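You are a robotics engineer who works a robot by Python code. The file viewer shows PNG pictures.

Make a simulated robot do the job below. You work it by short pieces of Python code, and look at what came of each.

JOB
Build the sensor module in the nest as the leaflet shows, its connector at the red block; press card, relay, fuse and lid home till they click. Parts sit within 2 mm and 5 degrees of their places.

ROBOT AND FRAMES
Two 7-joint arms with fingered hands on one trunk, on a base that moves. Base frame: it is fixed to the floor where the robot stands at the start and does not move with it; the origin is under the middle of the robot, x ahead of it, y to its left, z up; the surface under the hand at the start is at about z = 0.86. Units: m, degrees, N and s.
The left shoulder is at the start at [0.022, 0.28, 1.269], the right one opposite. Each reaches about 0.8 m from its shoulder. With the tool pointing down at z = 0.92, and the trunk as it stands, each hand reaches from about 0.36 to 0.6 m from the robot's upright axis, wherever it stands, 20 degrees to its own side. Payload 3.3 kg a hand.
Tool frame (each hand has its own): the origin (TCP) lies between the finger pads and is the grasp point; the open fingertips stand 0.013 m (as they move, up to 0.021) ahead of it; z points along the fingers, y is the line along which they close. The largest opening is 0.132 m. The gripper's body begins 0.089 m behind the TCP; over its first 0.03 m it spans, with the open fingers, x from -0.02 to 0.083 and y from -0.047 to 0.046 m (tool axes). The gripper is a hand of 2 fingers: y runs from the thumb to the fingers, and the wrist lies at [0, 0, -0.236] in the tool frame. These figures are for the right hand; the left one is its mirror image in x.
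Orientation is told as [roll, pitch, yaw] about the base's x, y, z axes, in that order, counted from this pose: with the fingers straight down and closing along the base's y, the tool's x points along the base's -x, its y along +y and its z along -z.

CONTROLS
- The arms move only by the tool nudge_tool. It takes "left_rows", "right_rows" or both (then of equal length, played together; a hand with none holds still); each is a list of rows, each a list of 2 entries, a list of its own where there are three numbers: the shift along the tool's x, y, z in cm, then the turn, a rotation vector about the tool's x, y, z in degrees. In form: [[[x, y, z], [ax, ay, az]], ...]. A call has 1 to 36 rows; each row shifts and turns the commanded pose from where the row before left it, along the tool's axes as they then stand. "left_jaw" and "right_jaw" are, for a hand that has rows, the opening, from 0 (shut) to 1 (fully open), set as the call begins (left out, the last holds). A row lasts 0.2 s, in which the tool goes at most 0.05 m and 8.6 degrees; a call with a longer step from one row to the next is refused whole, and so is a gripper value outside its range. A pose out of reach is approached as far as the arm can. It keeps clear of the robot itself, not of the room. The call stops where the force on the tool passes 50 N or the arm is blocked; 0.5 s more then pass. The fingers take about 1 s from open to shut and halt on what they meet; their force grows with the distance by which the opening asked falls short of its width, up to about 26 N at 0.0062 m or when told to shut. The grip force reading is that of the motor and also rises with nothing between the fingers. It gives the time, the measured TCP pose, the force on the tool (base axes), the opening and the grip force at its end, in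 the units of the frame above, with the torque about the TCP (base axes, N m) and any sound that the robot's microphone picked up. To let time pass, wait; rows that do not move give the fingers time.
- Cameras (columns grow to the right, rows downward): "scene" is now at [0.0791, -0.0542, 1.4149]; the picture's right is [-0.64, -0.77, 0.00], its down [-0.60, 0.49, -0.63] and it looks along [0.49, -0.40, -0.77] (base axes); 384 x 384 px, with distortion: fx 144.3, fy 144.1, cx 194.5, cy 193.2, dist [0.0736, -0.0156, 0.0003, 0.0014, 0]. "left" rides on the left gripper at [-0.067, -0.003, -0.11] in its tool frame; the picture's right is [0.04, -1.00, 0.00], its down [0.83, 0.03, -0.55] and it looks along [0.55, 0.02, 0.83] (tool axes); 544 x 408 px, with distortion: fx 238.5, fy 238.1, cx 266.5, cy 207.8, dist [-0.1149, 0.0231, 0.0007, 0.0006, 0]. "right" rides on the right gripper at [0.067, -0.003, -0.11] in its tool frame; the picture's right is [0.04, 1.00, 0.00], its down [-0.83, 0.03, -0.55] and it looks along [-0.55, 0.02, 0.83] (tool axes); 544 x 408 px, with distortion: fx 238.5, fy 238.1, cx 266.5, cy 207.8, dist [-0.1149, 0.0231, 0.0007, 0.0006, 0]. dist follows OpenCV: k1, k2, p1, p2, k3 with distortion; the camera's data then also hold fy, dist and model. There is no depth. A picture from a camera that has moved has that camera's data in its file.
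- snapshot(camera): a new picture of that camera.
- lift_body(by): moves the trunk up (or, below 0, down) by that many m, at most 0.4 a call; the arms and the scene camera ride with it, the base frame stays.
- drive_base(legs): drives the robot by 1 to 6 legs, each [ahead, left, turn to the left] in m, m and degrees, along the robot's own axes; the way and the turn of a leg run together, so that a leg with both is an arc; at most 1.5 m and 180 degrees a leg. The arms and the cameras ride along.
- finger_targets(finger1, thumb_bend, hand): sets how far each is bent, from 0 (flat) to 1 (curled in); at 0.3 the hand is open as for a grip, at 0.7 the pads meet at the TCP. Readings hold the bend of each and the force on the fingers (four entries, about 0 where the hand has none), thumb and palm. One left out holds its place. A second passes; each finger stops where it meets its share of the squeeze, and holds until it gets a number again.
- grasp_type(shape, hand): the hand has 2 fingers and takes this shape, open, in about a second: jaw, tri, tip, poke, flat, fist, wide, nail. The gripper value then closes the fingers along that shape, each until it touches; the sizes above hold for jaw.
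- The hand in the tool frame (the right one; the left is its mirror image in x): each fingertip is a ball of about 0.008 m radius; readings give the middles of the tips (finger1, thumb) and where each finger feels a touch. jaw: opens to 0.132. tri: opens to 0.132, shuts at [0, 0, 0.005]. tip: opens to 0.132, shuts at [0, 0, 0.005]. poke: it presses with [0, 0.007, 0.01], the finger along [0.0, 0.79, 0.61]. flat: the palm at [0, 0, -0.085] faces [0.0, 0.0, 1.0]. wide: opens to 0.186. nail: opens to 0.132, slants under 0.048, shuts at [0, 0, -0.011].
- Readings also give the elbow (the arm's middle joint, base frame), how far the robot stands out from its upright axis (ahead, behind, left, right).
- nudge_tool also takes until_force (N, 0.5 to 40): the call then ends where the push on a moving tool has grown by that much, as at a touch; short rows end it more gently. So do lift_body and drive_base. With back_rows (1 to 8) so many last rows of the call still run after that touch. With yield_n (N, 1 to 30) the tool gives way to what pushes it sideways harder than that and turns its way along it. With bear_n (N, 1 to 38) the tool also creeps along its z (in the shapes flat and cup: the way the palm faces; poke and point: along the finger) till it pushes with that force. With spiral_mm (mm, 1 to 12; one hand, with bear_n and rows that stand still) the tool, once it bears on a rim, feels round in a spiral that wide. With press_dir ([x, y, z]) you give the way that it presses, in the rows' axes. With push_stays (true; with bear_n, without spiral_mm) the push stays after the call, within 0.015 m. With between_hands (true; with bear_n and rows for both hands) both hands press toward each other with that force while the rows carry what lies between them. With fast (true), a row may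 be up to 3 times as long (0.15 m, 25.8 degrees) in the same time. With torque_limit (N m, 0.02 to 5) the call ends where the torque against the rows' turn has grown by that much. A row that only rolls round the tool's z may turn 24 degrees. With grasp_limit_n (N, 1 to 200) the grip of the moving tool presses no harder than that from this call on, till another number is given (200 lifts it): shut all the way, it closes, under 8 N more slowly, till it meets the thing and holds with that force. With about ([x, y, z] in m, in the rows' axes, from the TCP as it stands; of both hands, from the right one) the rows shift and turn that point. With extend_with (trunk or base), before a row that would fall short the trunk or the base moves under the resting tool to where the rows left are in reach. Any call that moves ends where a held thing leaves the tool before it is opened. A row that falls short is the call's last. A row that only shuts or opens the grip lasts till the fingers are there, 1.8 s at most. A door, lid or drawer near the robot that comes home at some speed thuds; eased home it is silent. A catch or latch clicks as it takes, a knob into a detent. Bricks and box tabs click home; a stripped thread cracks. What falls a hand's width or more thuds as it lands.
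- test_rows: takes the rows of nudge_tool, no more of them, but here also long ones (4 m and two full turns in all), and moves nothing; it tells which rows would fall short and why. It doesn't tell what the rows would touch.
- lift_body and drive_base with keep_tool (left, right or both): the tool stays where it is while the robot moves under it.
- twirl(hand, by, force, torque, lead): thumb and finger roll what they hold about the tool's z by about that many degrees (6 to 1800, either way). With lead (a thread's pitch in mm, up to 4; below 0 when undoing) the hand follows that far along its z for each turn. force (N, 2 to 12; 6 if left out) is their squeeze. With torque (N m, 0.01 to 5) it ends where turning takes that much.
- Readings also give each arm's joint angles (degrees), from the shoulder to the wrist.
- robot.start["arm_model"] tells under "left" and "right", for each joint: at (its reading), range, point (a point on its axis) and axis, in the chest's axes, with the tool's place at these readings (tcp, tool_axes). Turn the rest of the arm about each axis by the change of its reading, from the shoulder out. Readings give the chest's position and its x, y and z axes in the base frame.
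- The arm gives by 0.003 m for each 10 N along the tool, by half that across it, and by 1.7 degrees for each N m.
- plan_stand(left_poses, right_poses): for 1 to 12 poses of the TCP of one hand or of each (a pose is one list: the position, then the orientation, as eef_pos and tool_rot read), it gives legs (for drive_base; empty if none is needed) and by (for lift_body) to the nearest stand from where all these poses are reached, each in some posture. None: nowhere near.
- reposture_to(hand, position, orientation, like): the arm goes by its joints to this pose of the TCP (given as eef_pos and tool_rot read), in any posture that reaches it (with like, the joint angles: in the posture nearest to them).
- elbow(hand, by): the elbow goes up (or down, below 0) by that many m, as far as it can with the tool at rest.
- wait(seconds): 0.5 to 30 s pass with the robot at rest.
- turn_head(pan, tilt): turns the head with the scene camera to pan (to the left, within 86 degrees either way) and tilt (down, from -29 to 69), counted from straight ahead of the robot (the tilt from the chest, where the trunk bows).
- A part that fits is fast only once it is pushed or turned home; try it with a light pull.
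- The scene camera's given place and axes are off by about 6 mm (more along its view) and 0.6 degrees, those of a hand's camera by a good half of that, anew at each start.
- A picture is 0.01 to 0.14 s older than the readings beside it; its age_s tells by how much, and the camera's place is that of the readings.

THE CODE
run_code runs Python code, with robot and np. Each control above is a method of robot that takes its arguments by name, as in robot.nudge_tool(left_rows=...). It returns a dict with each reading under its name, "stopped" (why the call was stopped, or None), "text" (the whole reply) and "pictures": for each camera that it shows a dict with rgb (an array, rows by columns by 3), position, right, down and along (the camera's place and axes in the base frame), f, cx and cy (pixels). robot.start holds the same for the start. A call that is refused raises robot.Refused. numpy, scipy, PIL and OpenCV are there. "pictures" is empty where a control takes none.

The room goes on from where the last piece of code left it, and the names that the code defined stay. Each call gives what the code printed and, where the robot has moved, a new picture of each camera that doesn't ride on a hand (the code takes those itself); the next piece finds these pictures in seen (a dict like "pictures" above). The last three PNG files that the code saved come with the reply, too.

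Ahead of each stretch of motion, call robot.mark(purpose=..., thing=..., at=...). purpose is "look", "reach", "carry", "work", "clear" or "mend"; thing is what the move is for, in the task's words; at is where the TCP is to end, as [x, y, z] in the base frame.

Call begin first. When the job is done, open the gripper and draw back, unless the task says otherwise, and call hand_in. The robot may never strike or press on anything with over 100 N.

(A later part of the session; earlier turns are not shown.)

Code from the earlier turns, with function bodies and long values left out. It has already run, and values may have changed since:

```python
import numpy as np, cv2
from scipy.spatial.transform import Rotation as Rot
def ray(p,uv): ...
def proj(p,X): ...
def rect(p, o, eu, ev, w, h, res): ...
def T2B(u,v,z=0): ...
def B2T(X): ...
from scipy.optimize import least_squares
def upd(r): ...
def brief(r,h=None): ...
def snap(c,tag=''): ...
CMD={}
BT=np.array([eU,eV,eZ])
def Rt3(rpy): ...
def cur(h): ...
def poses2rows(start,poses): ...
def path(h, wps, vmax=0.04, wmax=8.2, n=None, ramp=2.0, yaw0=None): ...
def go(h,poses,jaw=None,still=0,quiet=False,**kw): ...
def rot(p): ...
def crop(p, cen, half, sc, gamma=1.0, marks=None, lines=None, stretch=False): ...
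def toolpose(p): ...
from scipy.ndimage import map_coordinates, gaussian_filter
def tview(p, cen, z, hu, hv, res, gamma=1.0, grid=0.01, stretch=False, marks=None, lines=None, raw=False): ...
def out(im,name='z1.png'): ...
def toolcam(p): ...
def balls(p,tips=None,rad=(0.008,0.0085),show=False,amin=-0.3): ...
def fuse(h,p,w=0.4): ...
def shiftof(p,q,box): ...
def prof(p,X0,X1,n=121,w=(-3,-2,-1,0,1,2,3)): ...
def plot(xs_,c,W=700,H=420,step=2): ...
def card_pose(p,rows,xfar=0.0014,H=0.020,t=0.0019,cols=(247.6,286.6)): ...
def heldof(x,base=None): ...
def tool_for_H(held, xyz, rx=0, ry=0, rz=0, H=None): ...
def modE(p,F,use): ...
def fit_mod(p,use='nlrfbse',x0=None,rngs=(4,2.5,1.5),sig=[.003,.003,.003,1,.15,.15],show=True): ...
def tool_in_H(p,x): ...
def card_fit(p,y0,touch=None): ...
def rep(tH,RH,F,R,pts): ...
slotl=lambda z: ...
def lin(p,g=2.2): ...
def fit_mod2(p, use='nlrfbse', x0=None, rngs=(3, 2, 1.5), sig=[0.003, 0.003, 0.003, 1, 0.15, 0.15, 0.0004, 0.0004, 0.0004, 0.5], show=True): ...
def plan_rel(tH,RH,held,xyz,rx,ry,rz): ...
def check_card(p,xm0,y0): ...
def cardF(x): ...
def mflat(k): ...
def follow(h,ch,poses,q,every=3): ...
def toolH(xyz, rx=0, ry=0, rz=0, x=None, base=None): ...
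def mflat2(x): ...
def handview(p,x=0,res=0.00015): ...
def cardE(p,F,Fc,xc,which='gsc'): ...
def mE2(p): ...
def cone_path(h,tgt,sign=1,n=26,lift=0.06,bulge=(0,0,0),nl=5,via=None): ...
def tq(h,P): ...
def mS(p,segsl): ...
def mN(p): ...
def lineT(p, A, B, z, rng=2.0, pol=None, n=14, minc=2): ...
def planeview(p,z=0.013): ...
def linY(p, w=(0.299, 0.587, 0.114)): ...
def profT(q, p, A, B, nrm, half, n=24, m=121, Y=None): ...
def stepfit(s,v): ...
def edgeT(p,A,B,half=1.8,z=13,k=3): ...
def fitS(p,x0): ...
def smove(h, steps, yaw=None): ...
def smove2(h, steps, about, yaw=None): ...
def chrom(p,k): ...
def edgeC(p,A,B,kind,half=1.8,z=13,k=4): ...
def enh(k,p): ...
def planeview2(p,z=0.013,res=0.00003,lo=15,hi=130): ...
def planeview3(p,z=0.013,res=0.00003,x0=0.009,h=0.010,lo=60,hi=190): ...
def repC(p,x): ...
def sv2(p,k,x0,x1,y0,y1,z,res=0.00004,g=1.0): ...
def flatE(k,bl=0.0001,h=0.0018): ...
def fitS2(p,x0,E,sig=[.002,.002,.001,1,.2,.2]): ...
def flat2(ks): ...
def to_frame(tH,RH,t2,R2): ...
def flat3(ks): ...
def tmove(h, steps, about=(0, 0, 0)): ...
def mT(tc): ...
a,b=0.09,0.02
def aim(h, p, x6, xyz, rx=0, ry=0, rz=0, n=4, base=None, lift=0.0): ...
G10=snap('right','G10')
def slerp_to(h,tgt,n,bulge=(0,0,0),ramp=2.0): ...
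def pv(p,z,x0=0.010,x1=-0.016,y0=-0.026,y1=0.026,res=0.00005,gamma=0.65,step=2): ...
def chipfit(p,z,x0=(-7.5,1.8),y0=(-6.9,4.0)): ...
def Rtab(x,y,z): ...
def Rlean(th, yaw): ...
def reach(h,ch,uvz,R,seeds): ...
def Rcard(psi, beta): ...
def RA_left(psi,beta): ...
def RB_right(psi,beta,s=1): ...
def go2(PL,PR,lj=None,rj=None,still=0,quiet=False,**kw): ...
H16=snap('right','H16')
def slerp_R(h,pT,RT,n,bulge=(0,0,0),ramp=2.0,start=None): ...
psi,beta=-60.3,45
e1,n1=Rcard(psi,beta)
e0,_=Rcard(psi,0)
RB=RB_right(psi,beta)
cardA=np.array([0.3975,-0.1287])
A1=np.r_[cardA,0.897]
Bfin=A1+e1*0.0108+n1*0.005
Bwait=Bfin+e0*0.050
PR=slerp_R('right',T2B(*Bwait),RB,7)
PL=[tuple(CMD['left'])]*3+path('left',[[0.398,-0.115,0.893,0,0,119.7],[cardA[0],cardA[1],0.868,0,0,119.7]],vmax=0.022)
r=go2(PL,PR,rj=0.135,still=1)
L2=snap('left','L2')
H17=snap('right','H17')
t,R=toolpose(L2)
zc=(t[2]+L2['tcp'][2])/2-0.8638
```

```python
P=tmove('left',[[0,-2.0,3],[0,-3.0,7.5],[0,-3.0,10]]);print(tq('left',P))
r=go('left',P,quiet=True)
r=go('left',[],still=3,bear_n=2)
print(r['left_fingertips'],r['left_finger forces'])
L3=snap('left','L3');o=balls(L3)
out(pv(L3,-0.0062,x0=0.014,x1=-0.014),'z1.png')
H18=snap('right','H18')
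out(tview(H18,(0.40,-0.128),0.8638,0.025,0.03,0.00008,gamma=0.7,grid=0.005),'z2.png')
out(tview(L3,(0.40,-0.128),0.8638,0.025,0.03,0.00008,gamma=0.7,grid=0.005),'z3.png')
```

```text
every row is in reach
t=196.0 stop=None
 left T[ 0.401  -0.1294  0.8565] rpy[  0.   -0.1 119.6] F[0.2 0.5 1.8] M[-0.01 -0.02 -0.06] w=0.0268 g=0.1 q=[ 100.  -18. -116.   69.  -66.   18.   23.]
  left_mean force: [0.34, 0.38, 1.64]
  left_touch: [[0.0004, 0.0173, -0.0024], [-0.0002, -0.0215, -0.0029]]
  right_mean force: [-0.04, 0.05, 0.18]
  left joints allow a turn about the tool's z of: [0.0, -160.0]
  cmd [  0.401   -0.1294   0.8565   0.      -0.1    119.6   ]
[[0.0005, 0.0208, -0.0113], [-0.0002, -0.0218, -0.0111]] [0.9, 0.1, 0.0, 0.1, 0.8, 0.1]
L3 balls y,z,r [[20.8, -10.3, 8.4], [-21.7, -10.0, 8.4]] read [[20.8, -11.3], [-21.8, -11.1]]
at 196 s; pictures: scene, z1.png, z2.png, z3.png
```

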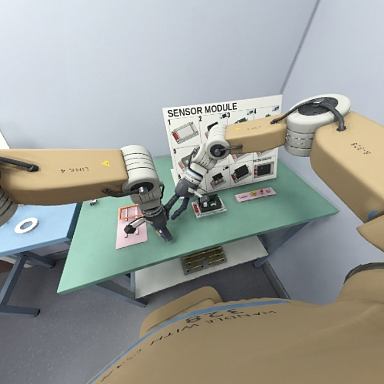

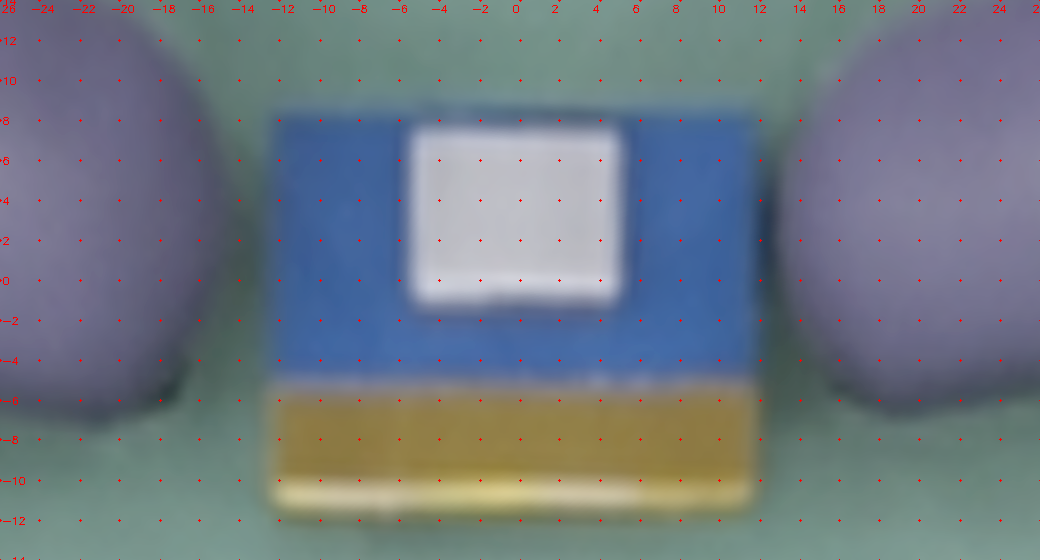

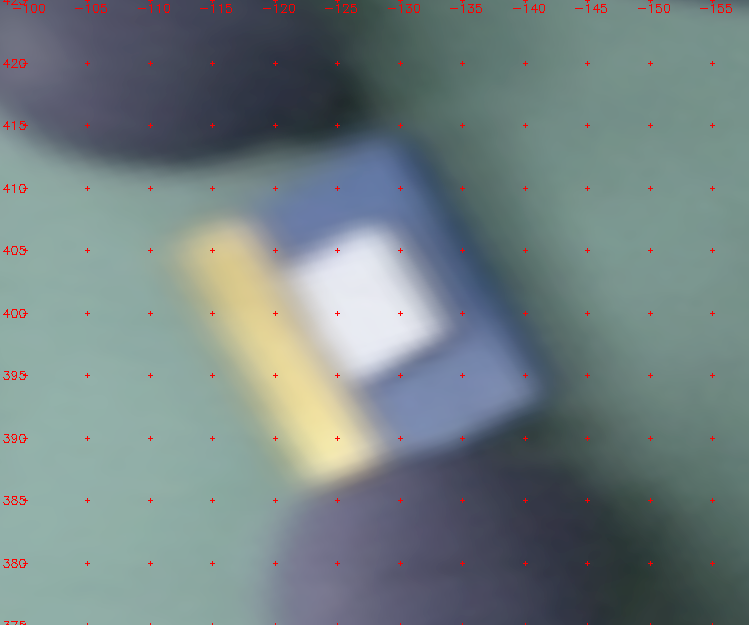

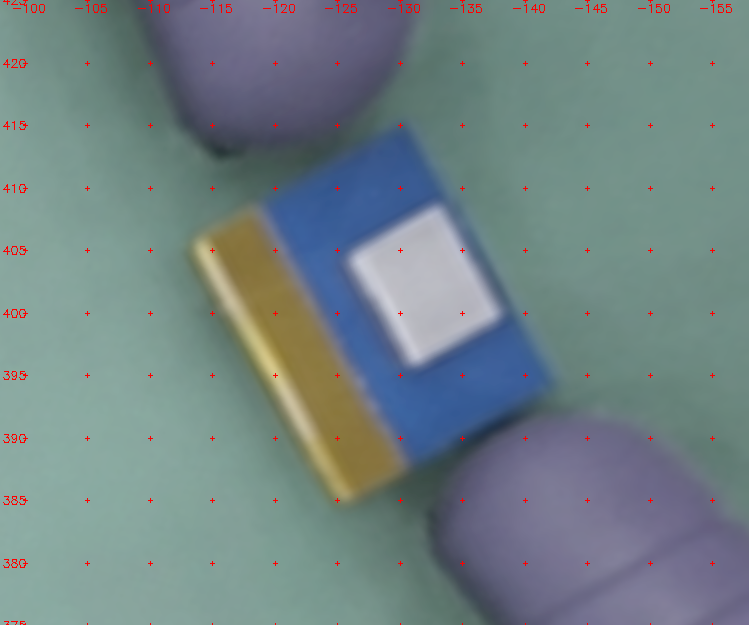

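```python
r=go('left',[],jaw=0.0,still=5,bear_n=1.8,grasp_limit_n=1.5)
print(r['left_fingertips'],r['left_finger forces'],r['right_fingertips'])
L4=snap('left','L4');o=balls(L4)
out(pv(L4,-0.0062,x0=0.014,x1=-0.014),'z1.png')
fuse('left',L4,w=0.2);fuse('right',H18,w=0.3)
A1=np.r_[cur('left')[:2],0.897];RA=RA_left(psi,beta)
Cw=T2B(*A1)+RA@np.array([4.6,-0.3,-4.3])/1000+BT.T@np.array([-1.0,1.5,0])/1000
Bf=Cw-RB@np.array([0,-1.2,6.0])/1000
PL=tmove('left',[[0,0,-2.5]]);PL+=slerp_R('left',T2B(*A1),RA,7,ramp=1.5,start=PL[-1],bulge=(0,0,0.006))
PR=[tuple(CMD['right'])]*2+slerp_R('right',Bf,RB,6,ramp=1.5)
print(robot.test_rows(left_rows=poses2rows(CMD['left'],PL),right_rows=poses2rows(CMD['right'],PR))['text'][:400])
print(np.linalg.norm(np.array(poses2rows(CMD['left'],PL))[:,1],axis=1))
for (pa,Ra),(pb,Rb) in zip(PL,PR):
    print('B balls in A frame',[(Ra.T@(pb+Rb@np.array(t_)-pa)*1000).round(1).tolist() for t_ in ([0,0.015,0.005],[0,-0.0187,0.005],[0,0.055,-0.042])])
```

```text
t=197.4 stop=None
 left T[ 0.401  -0.1296  0.8565] rpy[  0.   -0.1 119.6] F[ 0.3 -0.3  2.4] M[-0.01 -0.02 -0.02] w=0.0192 g=1.5 q=[ 100.  -18. -116.   69.  -66.   18.   23.]
  left_mean force: [0.05, 0.11, 2.1]
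  left_touch: [[0.0001, 0.0118, -0.0064], [0.0003, -0.0129, -0.006]]
  right_mean force: [0.05, 0.06, -0.16]
  left joints allow a turn about the tool's z of: [0.0, -160.0]
  cmd [  0.401   -0.1296   0.8565   0.      -0.1    119.6   ]
[[0.0002, 0.0166, -0.01], [-0.0003, -0.0188, -0.0107]] [1.8, 0.0, 0.0, 0.0, 1.7, 0.1] [[0.0004, 0.0169, 0.0044], [0.0001, -0.0187, 0.0048]]
L4 balls y,z,r [[16.6, -10.9, 8.0], [-20.0, -10.7, 8.8]] read [[16.6, -10.0], [-18.8, -10.7]]
  act [0.4007, -0.1295, 0.8571, 0.0325, -0.1034, 119.6321] diff [-0.3, 0.1, 0.6, 0.0, -0.0, 0.0]
  act [0.424, -0.1755, 0.9078, 44.8107, -0.0826, 29.7366] diff [-0.3, 0.2, -0.4, -0.2, -0.1, 0.0]
every row is in reach
left fingertips at the last pose, as now bent (base frame): [[0.333, -0.228, 0.904], [0.368, -0.219, 0.904]]
right fingertips at the last pose, as now bent (base frame): [[0.349, -0.219, 0.915], [0.355, -0.243, 0.891]]
[0.         2.65310387 7.95941161 7.95941161 7.95941161 7.95941161 7.95941161 2.65310387]
B balls in A frame [[37.2, 2.5, -55.3], [61.2, 2.4, -31.6], [41.8, 2.6, -116.9]]
B balls in A frame [[39.6, 2.5, -50.3], [62.4, 2.4, -25.5], [47.1, 2.6, -111.5]]
B balls in A frame [[40.9, 2.3, -35.6], [60.1, 2.3, -7.9], [56.8, 2.4, -95.2]]
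B balls in A frame [[32.8, 1.8, -25.2], [47.9, 1.7, 4.9], [56.8, 1.8, -82.0]]
B balls in A frame [[23.5, 1.2, -19.3], [34.3, 1.1, 12.6], [55.3, 1.2, -72.3]]
B balls in A frame [[14.5, 0.6, -18.0], [20.8, 0.6, 15.1], [53.3, 0.6, -66.0]]
B balls in A frame [[6.6, 0.0, -20.3], [8.2, 0.0, 13.3], [51.7, 0.0, -62.5]]
B balls in A frame [[4.3, -0.2, -21.8], [4.3, -0.2, 11.9], [51.3, -0.2, -61.8]]
at 197 s; pictures: scene, z1.png
```

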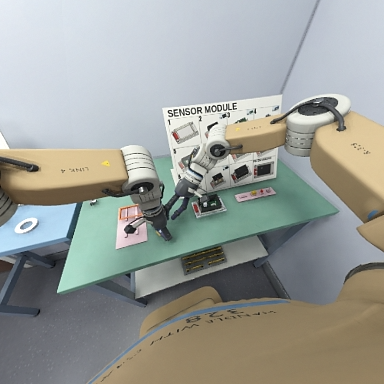

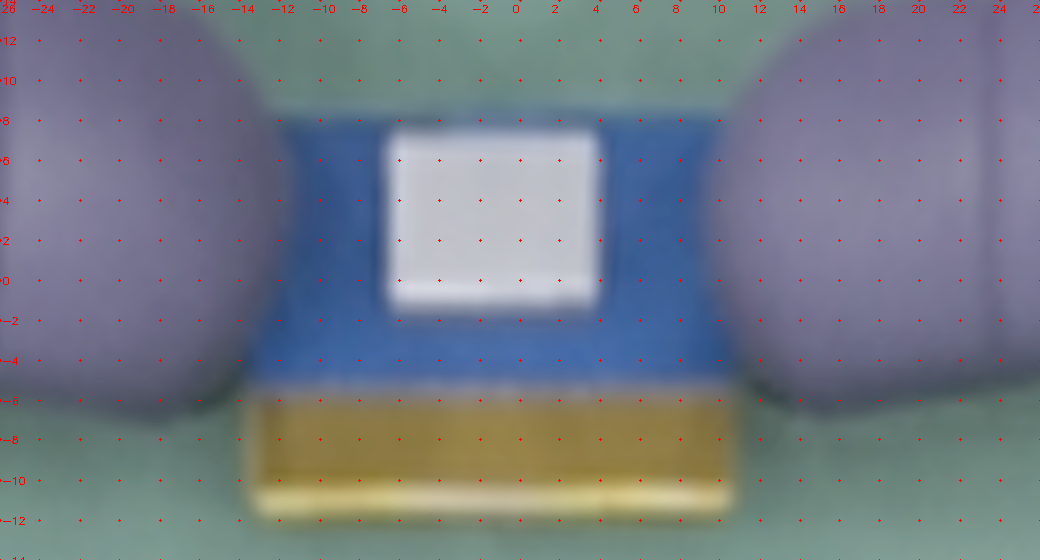

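```python
Bf=Cw+RA@np.array([0,-0.001,0])-RB@np.array([0,-1.0,6.0])/1000
PR=[tuple(CMD['right'])]*2+slerp_R('right',Bf,RB,6,ramp=1.5)
robot.mark(purpose='mend',thing='card',at=Bf.tolist())
r=go2(PL,PR)
L5=snap('left','L5');H19=snap('right','H19')
print(r['left_fingertips'],r['left_finger forces'],r['right_fingertips'])
out(pv(L5,-0.0053,x0=0.018,x1=-0.014),'z1.png')
out(crop(H19,(272,180),(60,45),9,gamma=0.7)[0],'z2.png')
```

```text
t=200.2 stop=None
 left T[ 0.3994 -0.1293  0.896 ] rpy[  0.1  45.4 119.9] F[-0.2  1.  -0.2] M[-0.    0.01 -0.02] w=0.0160 g=1.5 q=[  87.   25. -108.  117.  -28.  -27.    9.]
 right T[ 0.4048 -0.1306  0.9074] rpy[44.7 -0.1 29.8] F[-0.1 -0.5  0.1] M[-0.01 -0.01  0.01] w=0.0190 g=0.0 q=[  93.   20. -110.   84.  -37.   36.   52.]
  left_touch: [[0.0004, 0.0113, -0.0031], [0.0011, -0.0135, -0.0042]]
  left joints allow a turn about the tool's z of: [190.0, -170.0]
  right joints allow a turn about the tool's z of: [140.0, -250.0]
[[-0.0002, 0.0159, -0.0103], [-0.0004, -0.0178, -0.0111]] [1.7, 0.0, 0.0, 0.0, 1.8, 0.0] [[0.0004, 0.0169, 0.0044], [0.0001, -0.0187, 0.0048]]
at 200 s; pictures: scene, z1.png, z2.png
```

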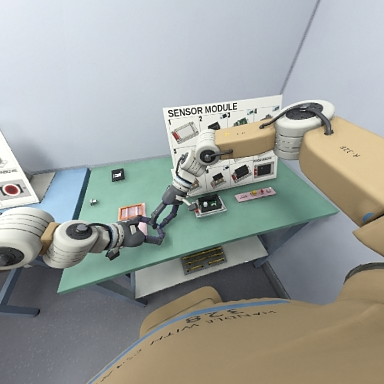

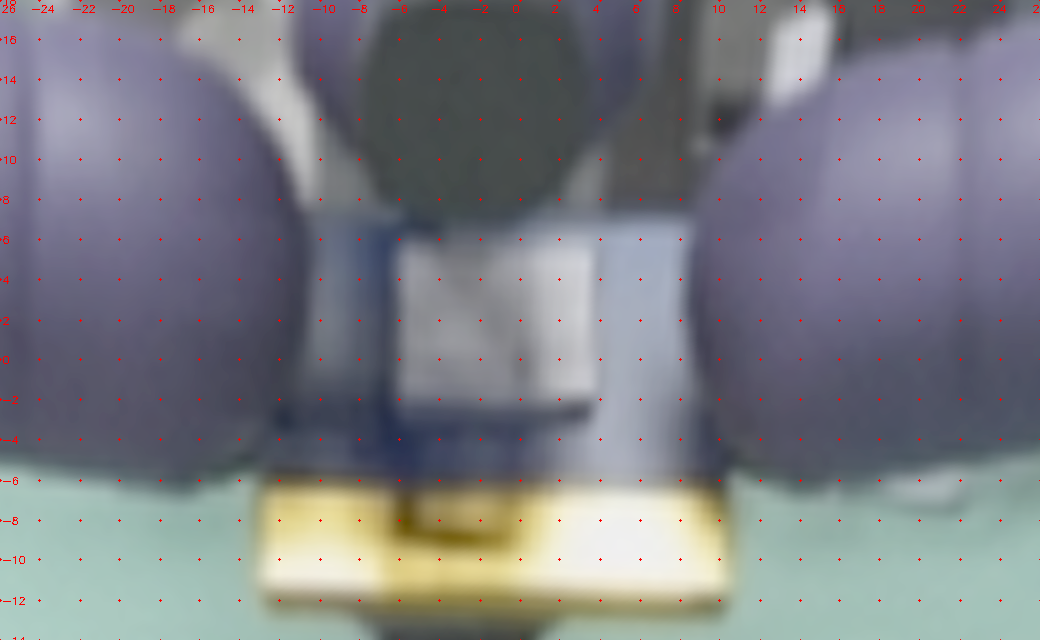

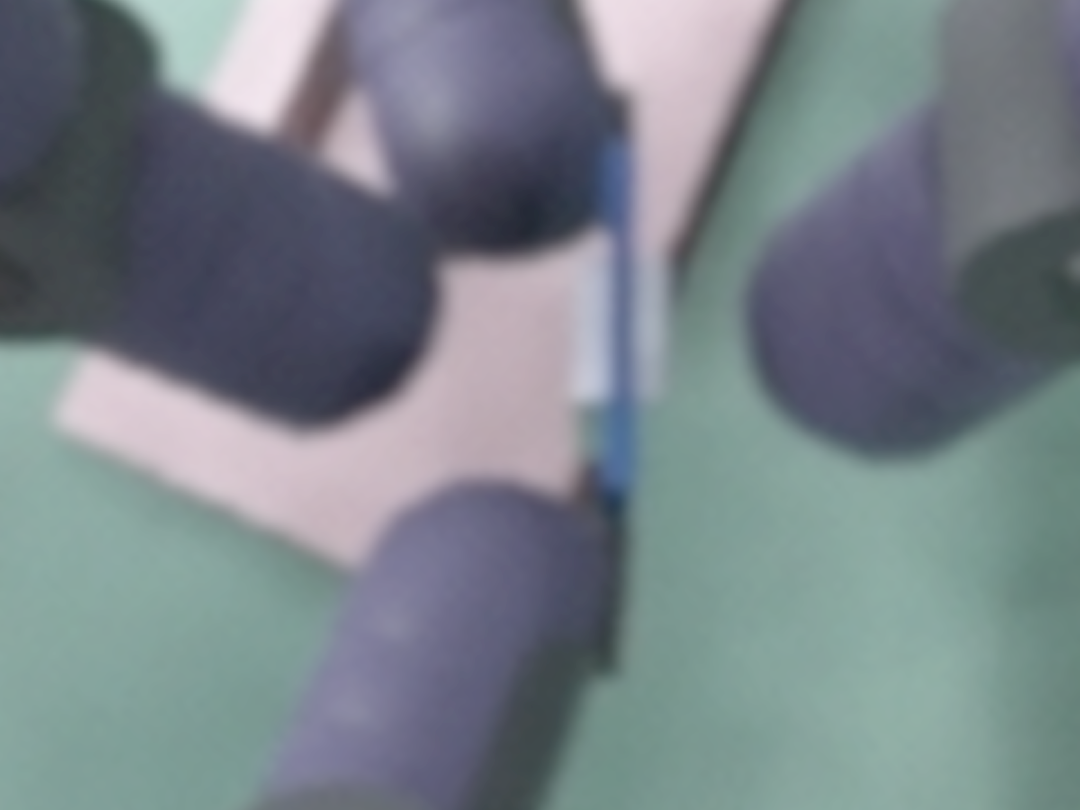

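```python
im,f=crop(H19,(272,180),(60,45),9,gamma=0.7)
tc=toolcam(H19)
def ang(uv):
    d=ray(tc,np.array([f(*uv)]))[0];return d
cam=tc['position'];print(cam)
for nm,uv in [('chip far',(595,258)),('chip near',(592,402)),('chip2 far',(650,258)),('chip2 near',(650,400)),('pcb far',(615,138)),('pcb near',(618,500)),('chipL',(575,350)),('chipR',(667,350))]:
    d=ang(uv);print(nm,'dx/dz %.4f'%(d[0]/d[2]),'x at z=5: %.2f'%((cam[0]+d[0]/d[2]*(0.005-cam[2]))*1000),'y at z=6: %.2f'%((cam[1]+d[1]/d[2]*(0.006-cam[2]))*1000))
o=balls(H19)
# B in A's frame from the readings
for src in ('read','cam'):
    ta,Ra=(L5['tcp'],L5['R']) if src=='read' else toolpose(L5);tb,Rb=(H19['tcp'],H19['R']) if src=='read' else toolpose(H19)
    print(src,[(Ra.T@(tb+Rb@np.array(t_)-ta)*1000).round(1).tolist() for t_ in H19['tips']],(Ra.T@Rb).round(2).tolist())
```

```text
[ 0.0661676  -0.00299594 -0.10880707]
chip far dx/dz -0.6133 x at z=5: -3.63 y at z=6: -0.42
chip near dx/dz -0.5247 x at z=5: 6.45 y at z=6: -0.65
chip2 far dx/dz -0.6146 x at z=5: -3.77 y at z=6: -3.86
chip2 near dx/dz -0.5271 x at z=5: 6.18 y at z=6: -4.13
pcb far dx/dz -0.6936 x at z=5: -12.77 y at z=6: -1.34
pcb near dx/dz -0.4689 x at z=5: 12.80 y at z=6: -2.44
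chipL dx/dz -0.5554 x at z=5: 2.95 y at z=6: 0.54
chipR dx/dz -0.5575 x at z=5: 2.72 y at z=6: -5.07
H19 balls y,z,r [[16.6, 5.1, 7.6], [-18.3, 5.0, 8.5]] read [[16.9, 4.4], [-18.7, 4.8]]
read [[6.4, -3.6, -22.2], [6.0, -4.0, 13.4]] [[-0.0, 0.0, -1.0], [1.0, 0.0, -0.0], [0.0, -1.0, -0.0]]
cam [[4.3, -0.4, -22.2], [4.0, -0.7, 13.4]] [[-0.0, -0.0, -1.0], [1.0, 0.0, -0.0], [0.0, -1.0, 0.0]]
at 200 s; pictures: none, as the robot has not moved
```

```python
r=go('right',tmove('right',[[0.6,-1.9,2.2]]),jaw=0.088,quiet=True,grasp_limit_n=8)
print(r['left_finger forces'],r['right_fingertips'],r['time_s'])
r=go('right',[],jaw=0.0,still=2,grasp_limit_n=8)
print(r['left_fingertips'],r['left_finger forces'],r['right_fingertips'],r['right_finger forces'])
L6=snap('left','L6');H20=snap('right','H20')
out(pv(L6,-0.0053,x0=0.018,x1=-0.014),'z1.png')
out(crop(H20,(272,180),(60,45),9,gamma=0.7)[0],'z2.png')
```

```text
[1.8, 0.1, 0.1, 0.0, 1.8, 0.1] [[-0.0001, 0.0129, 0.0041], [0.0, -0.014, 0.0044]] 200.8
t=202.0 stop=None
 right T[ 0.4024 -0.1304  0.9035] rpy[44.7 -0.1 29.8] F[0.7 0.6 0.4] M[ 0.01  0.02 -0.01] w=0.0012 g=8.0 q=[  93.   20. -110.   84.  -37.   35.   52.]
  left_mean force: [0.14, 0.26, -0.08]
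  left_touch: [[-0.0005, 0.0115, -0.0032], [0.0, -0.0136, -0.0044]]
  right_mean force: [0.1, -0.38, 0.04]
  right_touch: [[-0.0001, 0.0029, 0.0046], [0.0005, -0.0031, 0.0054]]
  right joints allow a turn about the tool's z of: [140.0, -250.0]
  cmd [ 0.4021 -0.1307  0.9053 45.      0.     29.7   ]
[[-0.0002, 0.0159, -0.0103], [-0.0004, -0.0178, -0.0111]] [2.0, 0.1, 0.0, 0.0, 2.0, 0.0] [[0.0005, 0.0083, 0.005], [-0.0003, -0.0084, 0.0049]] [7.4, 0.1, 0.0, 0.1, 8.0, 0.1]
at 202 s; pictures: scene, z1.png, z2.png
```

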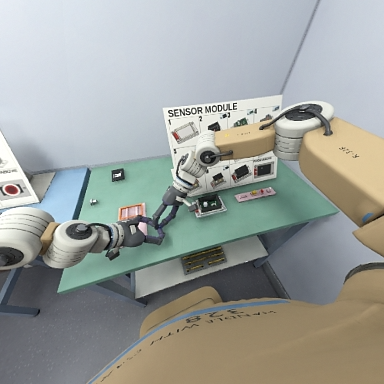

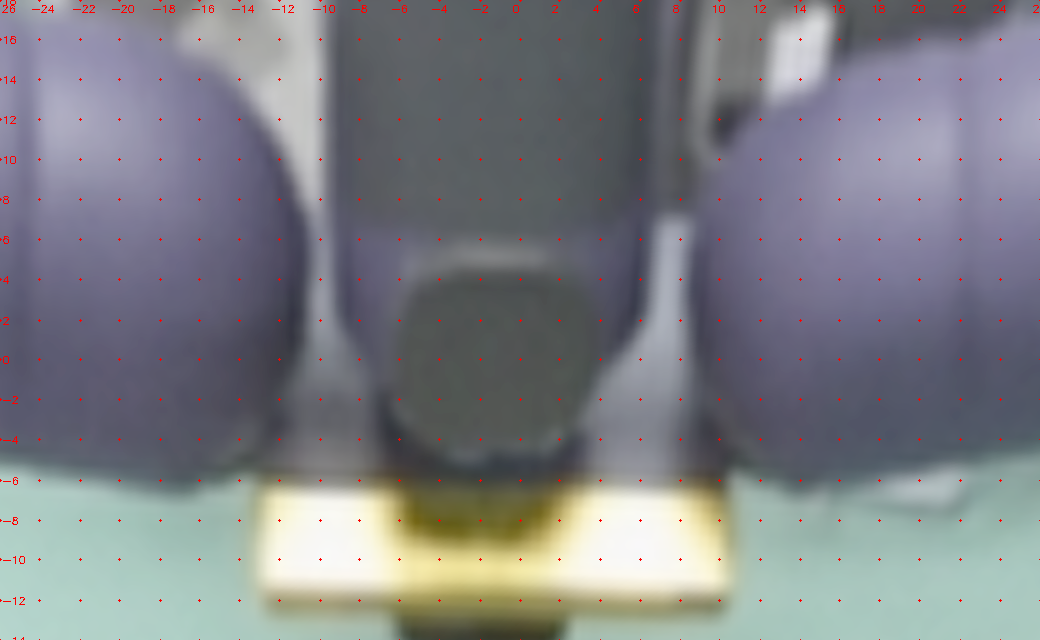

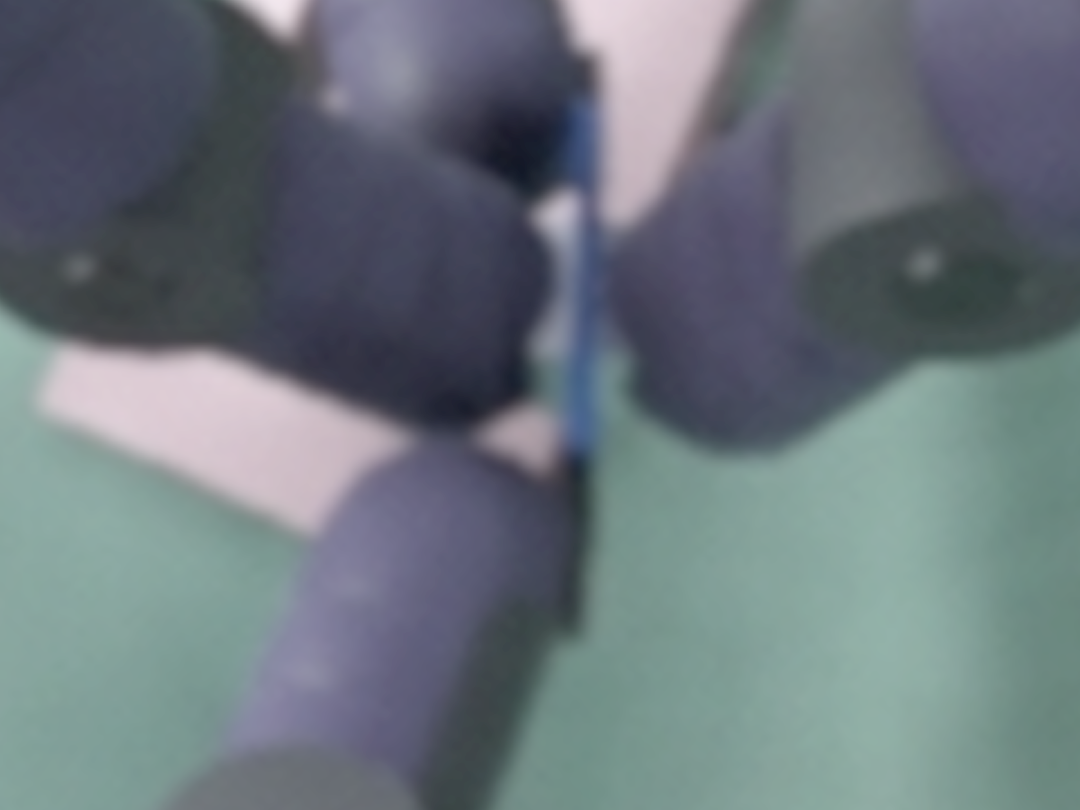

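```python
def sideview(p,y,x0=-0.02,x1=0.02,res=0.00005): pass
def topedge(p,z,yc,xr=(-12.0,12.0)):
    # both ends of the card's top edge face, seen in the plane z of the tool
    tc=toolcam(p);Y=chrom(p,'b') if 0 else None;o=[]
    rgb=p['rgb'].astype(float);B=rgb[...,2]-rgb[...,0]
    s=np.linspace(-0.018,0.018,361);uv=proj(tc,np.c_[s,np.full(361,yc/1000),np.full(361,z/1000)])
    return s*1000,map_coordinates(B,[uv[:,1],uv[:,0]],order=3)
for p,yc in ((H19,-1.9),(H20,0.0)):
    s,v=topedge(p,2.0,yc);m=np.median(v[(s>-9)&(s<5)]);idx=np.where(v>m/2)[0];print(p['tag'],s[idx[0]].round(2),s[idx[-1]].round(2),m.round(1))
    print(np.round(v[::8]).astype(int).tolist())
out(np.vstack([pv(H19,0.002,x0=0.018,x1=-0.018,y0=-0.02,y1=0.02,res=0.00007),pv(H20,0.002,x0=0.018,x1=-0.018,y0=-0.02,y1=0.02,res=0.00007)]),'z1.png')
o=balls(H20)
for src in ('read','cam'):
    ta,Ra=(L6['tcp'],L6['R']) if src=='read' else toolpose(L6);tb,Rb=(H20['tcp'],H20['R']) if src=='read' else toolpose(H20)
    print(src,[(Ra.T@(tb+Rb@np.array(t_)-ta)*1000).round(1).tolist() for t_ in H20['tips']])
# the left balls as the right camera sees them
for p in (H19,H20):
    tb,Rb=toolpose(p);print((Rb.T@(toolpose(L6)[0]-tb)*1000).round(1))
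```

```text
H19 -10.9 14.8 45.6
[-10, -10, -9, -7, -4, 1, 4, 8, 13, 25, 41, 53, 58, 59, 58, 56, 54, 50, 44, 39, 40, 42, 44, 43, 43, 45, 46, 46, 46, 47, 48, 50, 53, 60, 65, 68, 68, 67, 64, 52, 36, 23, 16, 13, 14, 14]
H20 -13.6 11.9 43.9
[-7, -4, -1, 0, 5, 15, 28, 39, 44, 44, 43, 43, 40, 37, 31, 26, 26, 31, 37, 42, 44, 44, 44, 44, 44, 46, 47, 50, 54, 58, 61, 63, 66, 67, 68, 63, 50, 29, 15, 10, 9, 10, 11, 13, 12, 11]
H20 balls y,z,r [[10.6, 4.5, 9.0], [-6.6, 2.9, 8.5]] read [[8.3, 5.0], [-8.4, 4.9]]
read [[2.0, -1.6, -11.5], [2.0, -2.4, 5.2]]
cam [[2.5, 1.1, -13.1], [2.6, 0.3, 3.6]]
[ 0.9 -5.1  8.7]
[-0.6 -4.8  7.5]
at 202 s; pictures: z1.png
```

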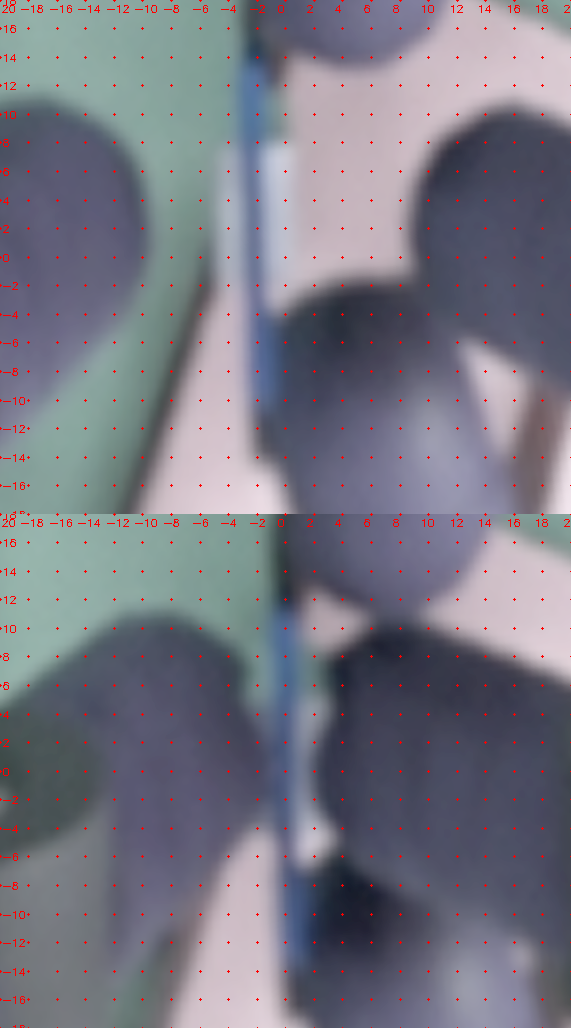

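```python
def side(p,xp=0.0,y0=-0.065,y1=0.065,z0=-0.075,z1=0.03,res=0.0001,gamma=0.5):
    tc=toolcam(p);im=rect(tc,[xp,y0,z0],[0,1,0],[0,0,1],y1-y0,z1-z0,res);im=(255*(im/255.)**gamma).astype(np.uint8).copy()
    for y in range(int(y0*1000),int(y1*1000)+1,5):
        cv2.putText(im,'%d'%y,(int((y/1000-y0)/res)-8,12),0,0.35,(255,0,0),1)
        for z in range(int(z0*1000),int(z1*1000)+1,5): cv2.drawMarker(im,(int((y/1000-y0)/res),int((z/1000-z0)/res)),(255,0,0),cv2.MARKER_CROSS,3,1)
    for z in range(int(z0*1000),int(z1*1000)+1,5): cv2.putText(im,'%d'%z,(2,int((z/1000-z0)/res)+4),0,0.35,(255,0,0),1)
    return im
out(side(H20),'z1.png');out(side(G10),'z2.png')
out(cv2.resize(rot(H20)[20:290,100:440],None,fx=3.5,fy=3.5,interpolation=cv2.INTER_CUBIC),'z3.png')
```

```text
at 202 s; pictures: z1.png, z2.png, z3.png
```

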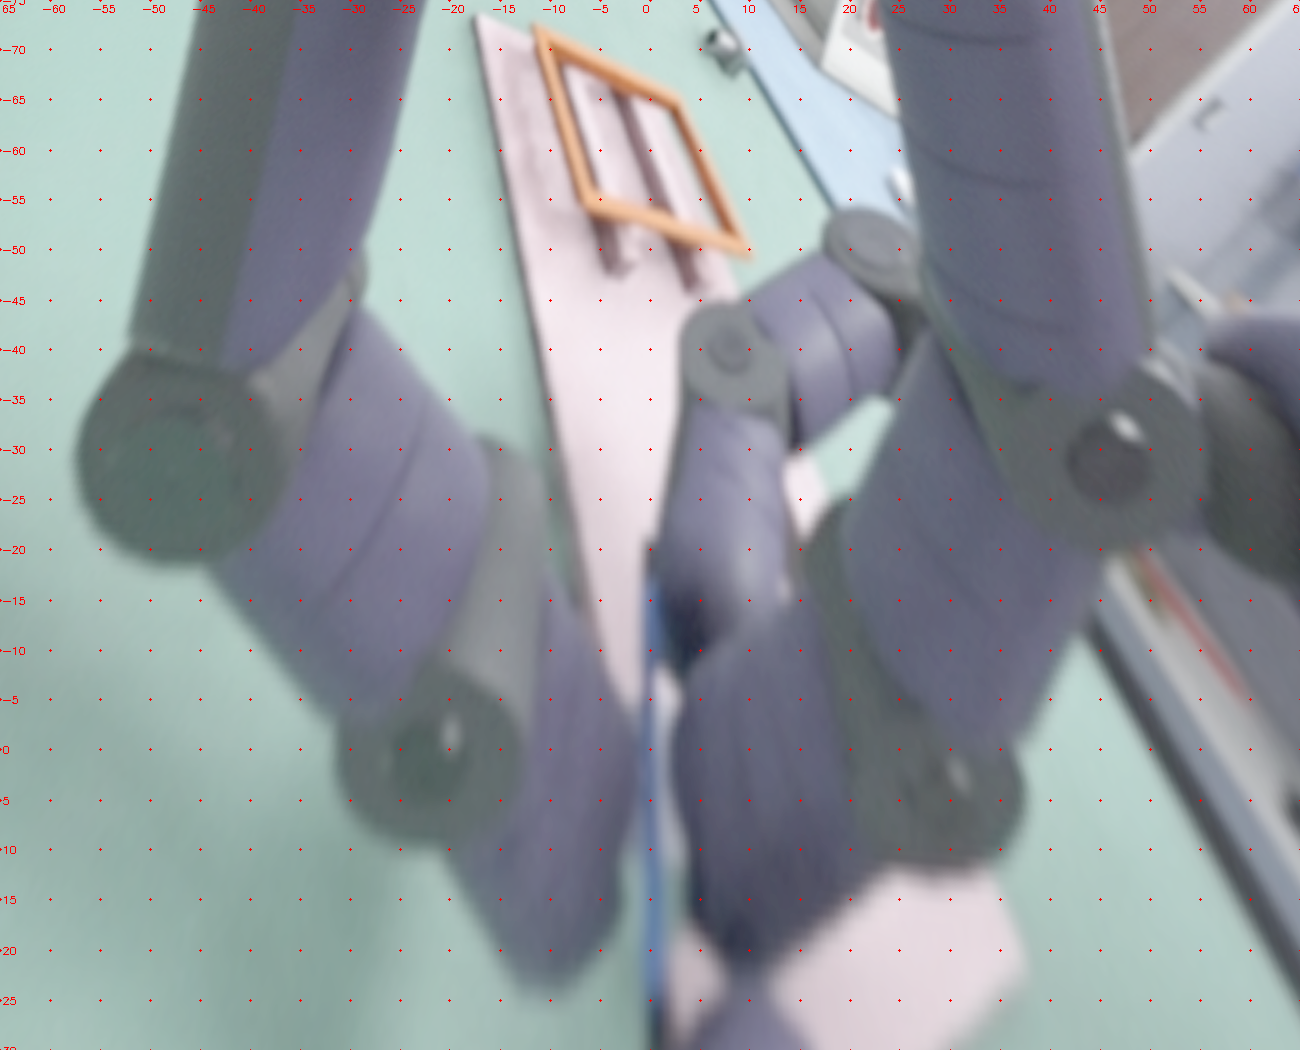

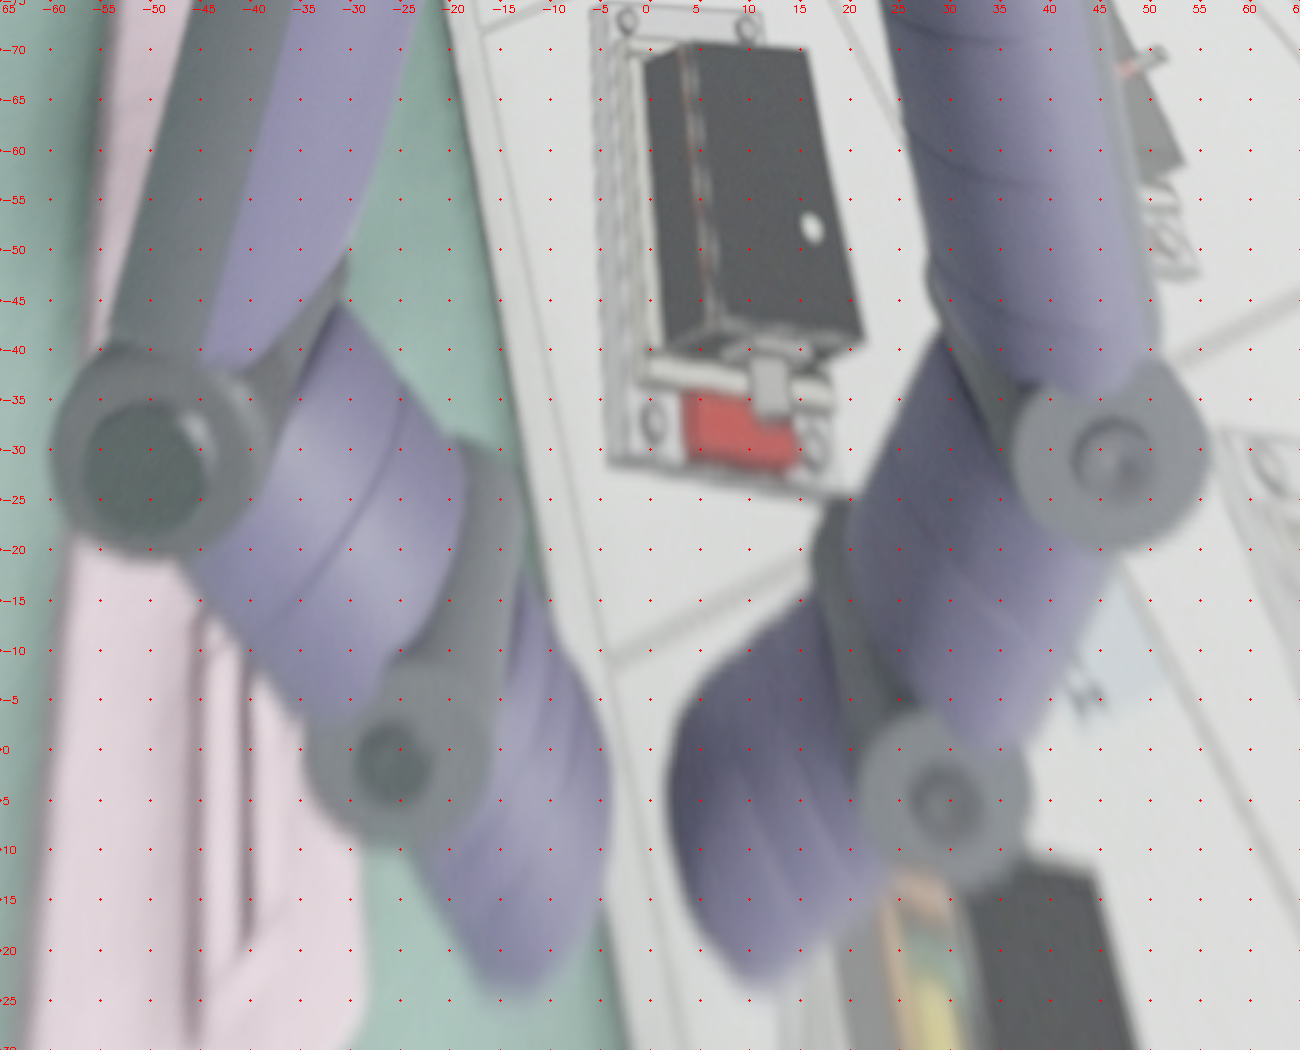

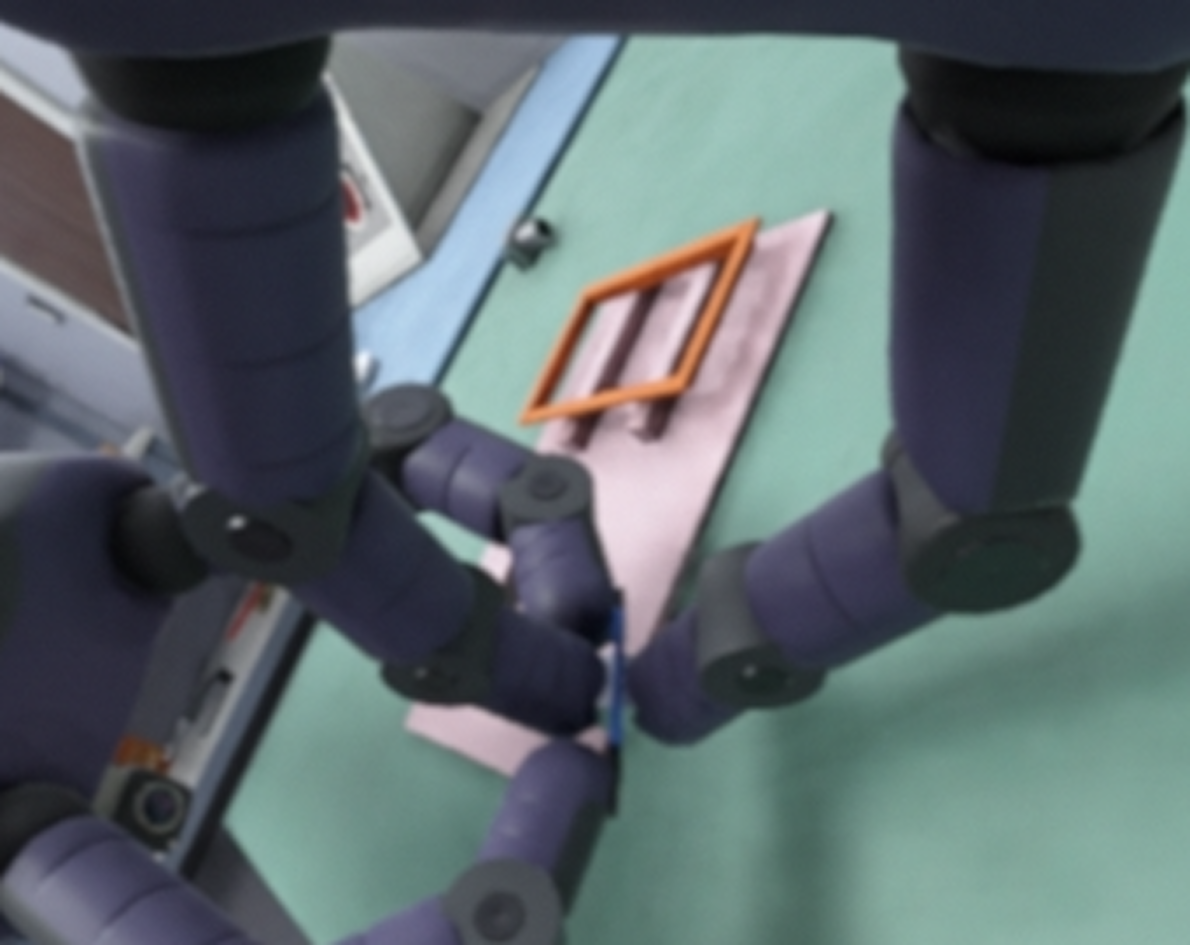

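```python
fuse('right',H20,w=0.5)
robot.mark(purpose='mend',thing='card',at=T2B(0.4665,-0.4928,0.903).tolist())
r=go('left',tmove('left',[[0,0,0],[0,0,-1]]),jaw=0.25,quiet=True,grasp_limit_n=9);print(r['left_fingertips'],r['right_finger forces'])
PL=tmove('left',[[-3,0,-10],[-8,0,-28]]);PL+=slerp_R('left',T2B(0.41,0.03,0.955),Rt3([0,0,135]),14,start=PL[-1],bulge=(0,0,0.01))
PR=[tuple(CMD['right'])]+tmove('right',[[0,0,-6]]);PR+=slerp_R('right',T2B(0.4665,-0.4928,0.915),Rt3([0,0,90]),13,start=PR[-1],bulge=(-0.01,0,0.055));PR+=[(T2B(0.4665,-0.4928,0.904),Rt3([0,0,90]))]
print(robot.test_rows(left_rows=poses2rows(CMD['left'],PL),right_rows=poses2rows(CMD['right'],PR))['text'][:300])
print([B2T(p_).round(3).tolist() for p_,_ in PR])
r=go2(PL,PR)
print(r['right_fingertips'],r['right_finger forces'])
J1=snap('right','J1')
out(crop(J1,(272,185),(70,60),8,gamma=0.7)[0],'z1.png')
```

```text
act [0.402, -0.1308, 0.9049, 44.8574, -0.0406, 29.7271] diff [-0.0, -0.0, -0.4, -0.1, -0.0, 0.0]
[[0.0004, 0.0252, -0.0099], [0.0004, -0.0261, -0.0103]] [7.7, 0.0, 0.0, 0.1, 7.8, 0.0]
every row is in reach
left fingertips at the last pose, as now bent (base frame): [[0.381, -0.092, 0.964], [0.425, -0.067, 0.965]]
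right fingertips at the last pose, as now bent (base frame): [[0.311, -0.598, 0.898], [0.327, -0.603, 0.898]]
[[0.402, -0.131, 0.905], [0.404, -0.134, 0.909], [0.405, -0.143, 0.913], [0.407, -0.167, 0.925], [0.41, -0.2, 0.94], [0.414, -0.232, 0.952], [0.418, -0.265, 0.961], [0.423, -0.297, 0.966], [0.428, -0.33, 0.967], [0.435, -0.362, 0.963], [0.442, -0.395, 0.955], [0.45, -0.428, 0.944], [0.458, -0.46, 0.93], [0.464, -0.485, 0.919], [0.466, -0.493, 0.915], [0.466, -0.493, 0.904]]
t=207.9 stop=None
 left T[0.4102 0.0315 0.9537] rpy[  0.    0.4 135. ] F[ 0.2  0.3 -0.2] M[ 0.02 -0.01  0.05] w=0.0323 g=0.1 q=[ 115.   14. -112.   97.  -71.   20.   32.]
 right T[ 0.4662 -0.492   0.9032] rpy[-0.   0.1 90.1] F[-1.2  0.6 -0.1] M[ 0.02  0.01 -0.05] w=0.0014 g=7.6 q=[ 117.   46. -131.   97.  -66.   14.  -36.]
  right_touch: [[0.0005, 0.0027, 0.0053], [-0.0001, -0.0033, 0.0052]]
  left joints allow a turn about the tool's z of: [220.0, -140.0]
  right joints allow a turn about the tool's z of: [210.0, -140.0]
[[0.0005, 0.0083, 0.005], [-0.0003, -0.0084, 0.0049]] [7.6, 0.0, 0.1, 0.0, 7.6, 0.0]
at 208 s; pictures: scene, z1.png
```

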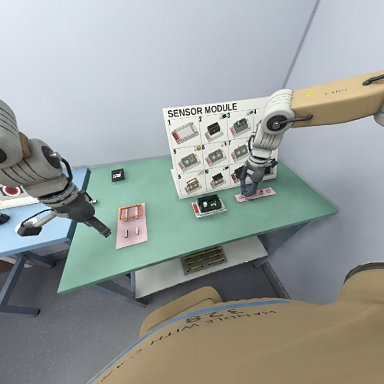

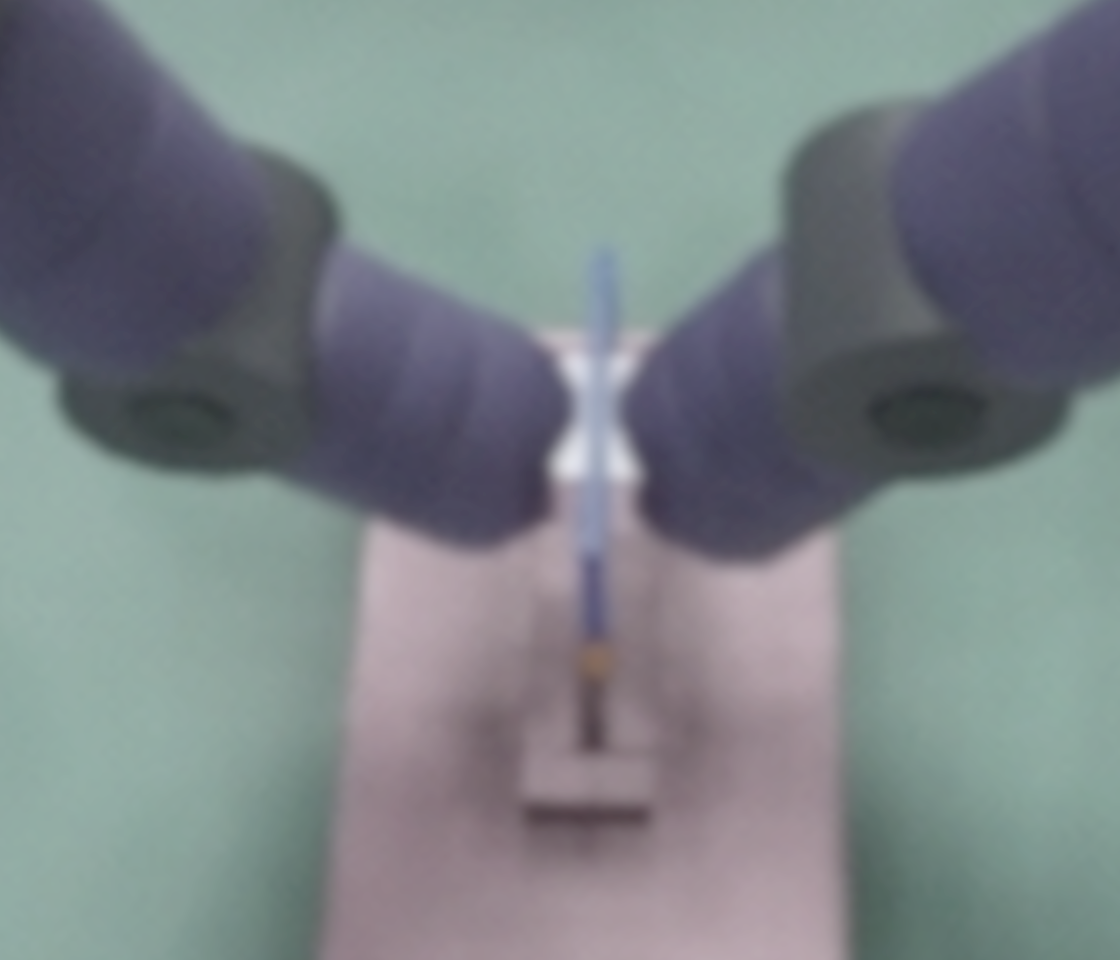

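```python
def yprof(p,x0,x1,z,half=7,Y=None,yc=0):
    tc=toolcam(p);s,v=profT(tc,p,np.array([x0,yc,z])/1000,np.array([x1,yc,z])/1000,[0,1,0],half/1000,m=141,Y=Y);return s*1000+yc,v
def dipfit(s,v,w0=2.0,c0=None):
    from scipy.special import erf
    c0=s[np.argmax(np.abs(v-np.median(v)))] if c0 is None else c0
    f=lambda x:x[3]+x[4]*s+x[2]*0.5*(erf((s-x[0]+x[1]/2)/(1.414*x[5]))-erf((s-x[0]-x[1]/2)/(1.414*x[5])))
    so=least_squares(lambda x:np.r_[(f(x)-v)/(np.ptp(v)+1e-9),(x[5]-0.55)*2],[c0,w0,v[np.argmin(np.abs(s-c0))]-np.median(v),np.median(v),0,0.55]);return so.x
zs=(toolpose(J1)[0][2]+J1['tcp'][2])/2-0.8722;print('slit z',zs)
im1=pv(J1,zs,x0=0.022,x1=-0.002,y0=-0.01,y1=0.01,res=0.00004,step=1);im2=pv(J1,0.0187,x0=0.022,x1=-0.002,y0=-0.01,y1=0.01,res=0.00004,step=1)
out(np.hstack([im1,im2]),'z1.png')
print('slit',dipfit(*yprof(J1,9,11.5,zs*1000,half=3.5)).round(2))
for z in (-0.3,):
    for x0,x1 in ((8,11.5),(-11,-8)): print('top',dipfit(*yprof(J1,x0,x1,z,half=3,Y=J1['rgb'][...,2].astype(float)-J1['rgb'][...,0])).round(2))
print('gold',dipfit(*yprof(J1,12.4,12.45,15.7,half=3,Y=J1['rgb'][...,0].astype(float)-J1['rgb'][...,2])).round(2))
print('blue',dipfit(*yprof(J1,12.4,12.45,6,half=3,Y=J1['rgb'][...,2].astype(float)-J1['rgb'][...,0])).round(2))
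E=[([0.045,b,0],[-0.03,b,0]),([0.045,-b,0],[-0.03,-b,0]),([a,0.003,0],[a,-0.003,0])]
xsJ1,kJ1=fitS2(J1,[0.4665,-0.5528,0.8655,90.15],E);print(tool_in_H(J1,xsJ1))
```

```text
slit z 0.030758648279714973
slit [ 0.24  2.46 -0.1   0.13 -0.    0.54]
top [ 0.1   1.97 44.5  -3.36 -0.12  0.56]
top [ 0.24  2.19 31.23 20.44 -0.05  0.6 ]
gold [-0.23  2.2  29.69  9.61  0.16  0.6 ]
blue [-0.13  2.1  37.78 -8.19 -0.13  0.6 ]
fit u=0.4666(0.0000) v=-0.5542(0.0006) z=0.8652(0.0003) yaw=90.1649(0.1080) r=-0.0004(0.4000) p=0.1358(0.4051) medres 0.06 n=78
(array([ 0.06268978, -0.00032516,  0.03762021]), array([[-0.9999951 ,  0.00175743,  0.00258925],
       [ 0.00175954,  0.99999812,  0.00081103],
       [-0.00258782,  0.00081558, -0.99999632]]))
at 208 s; pictures: z1.png
```

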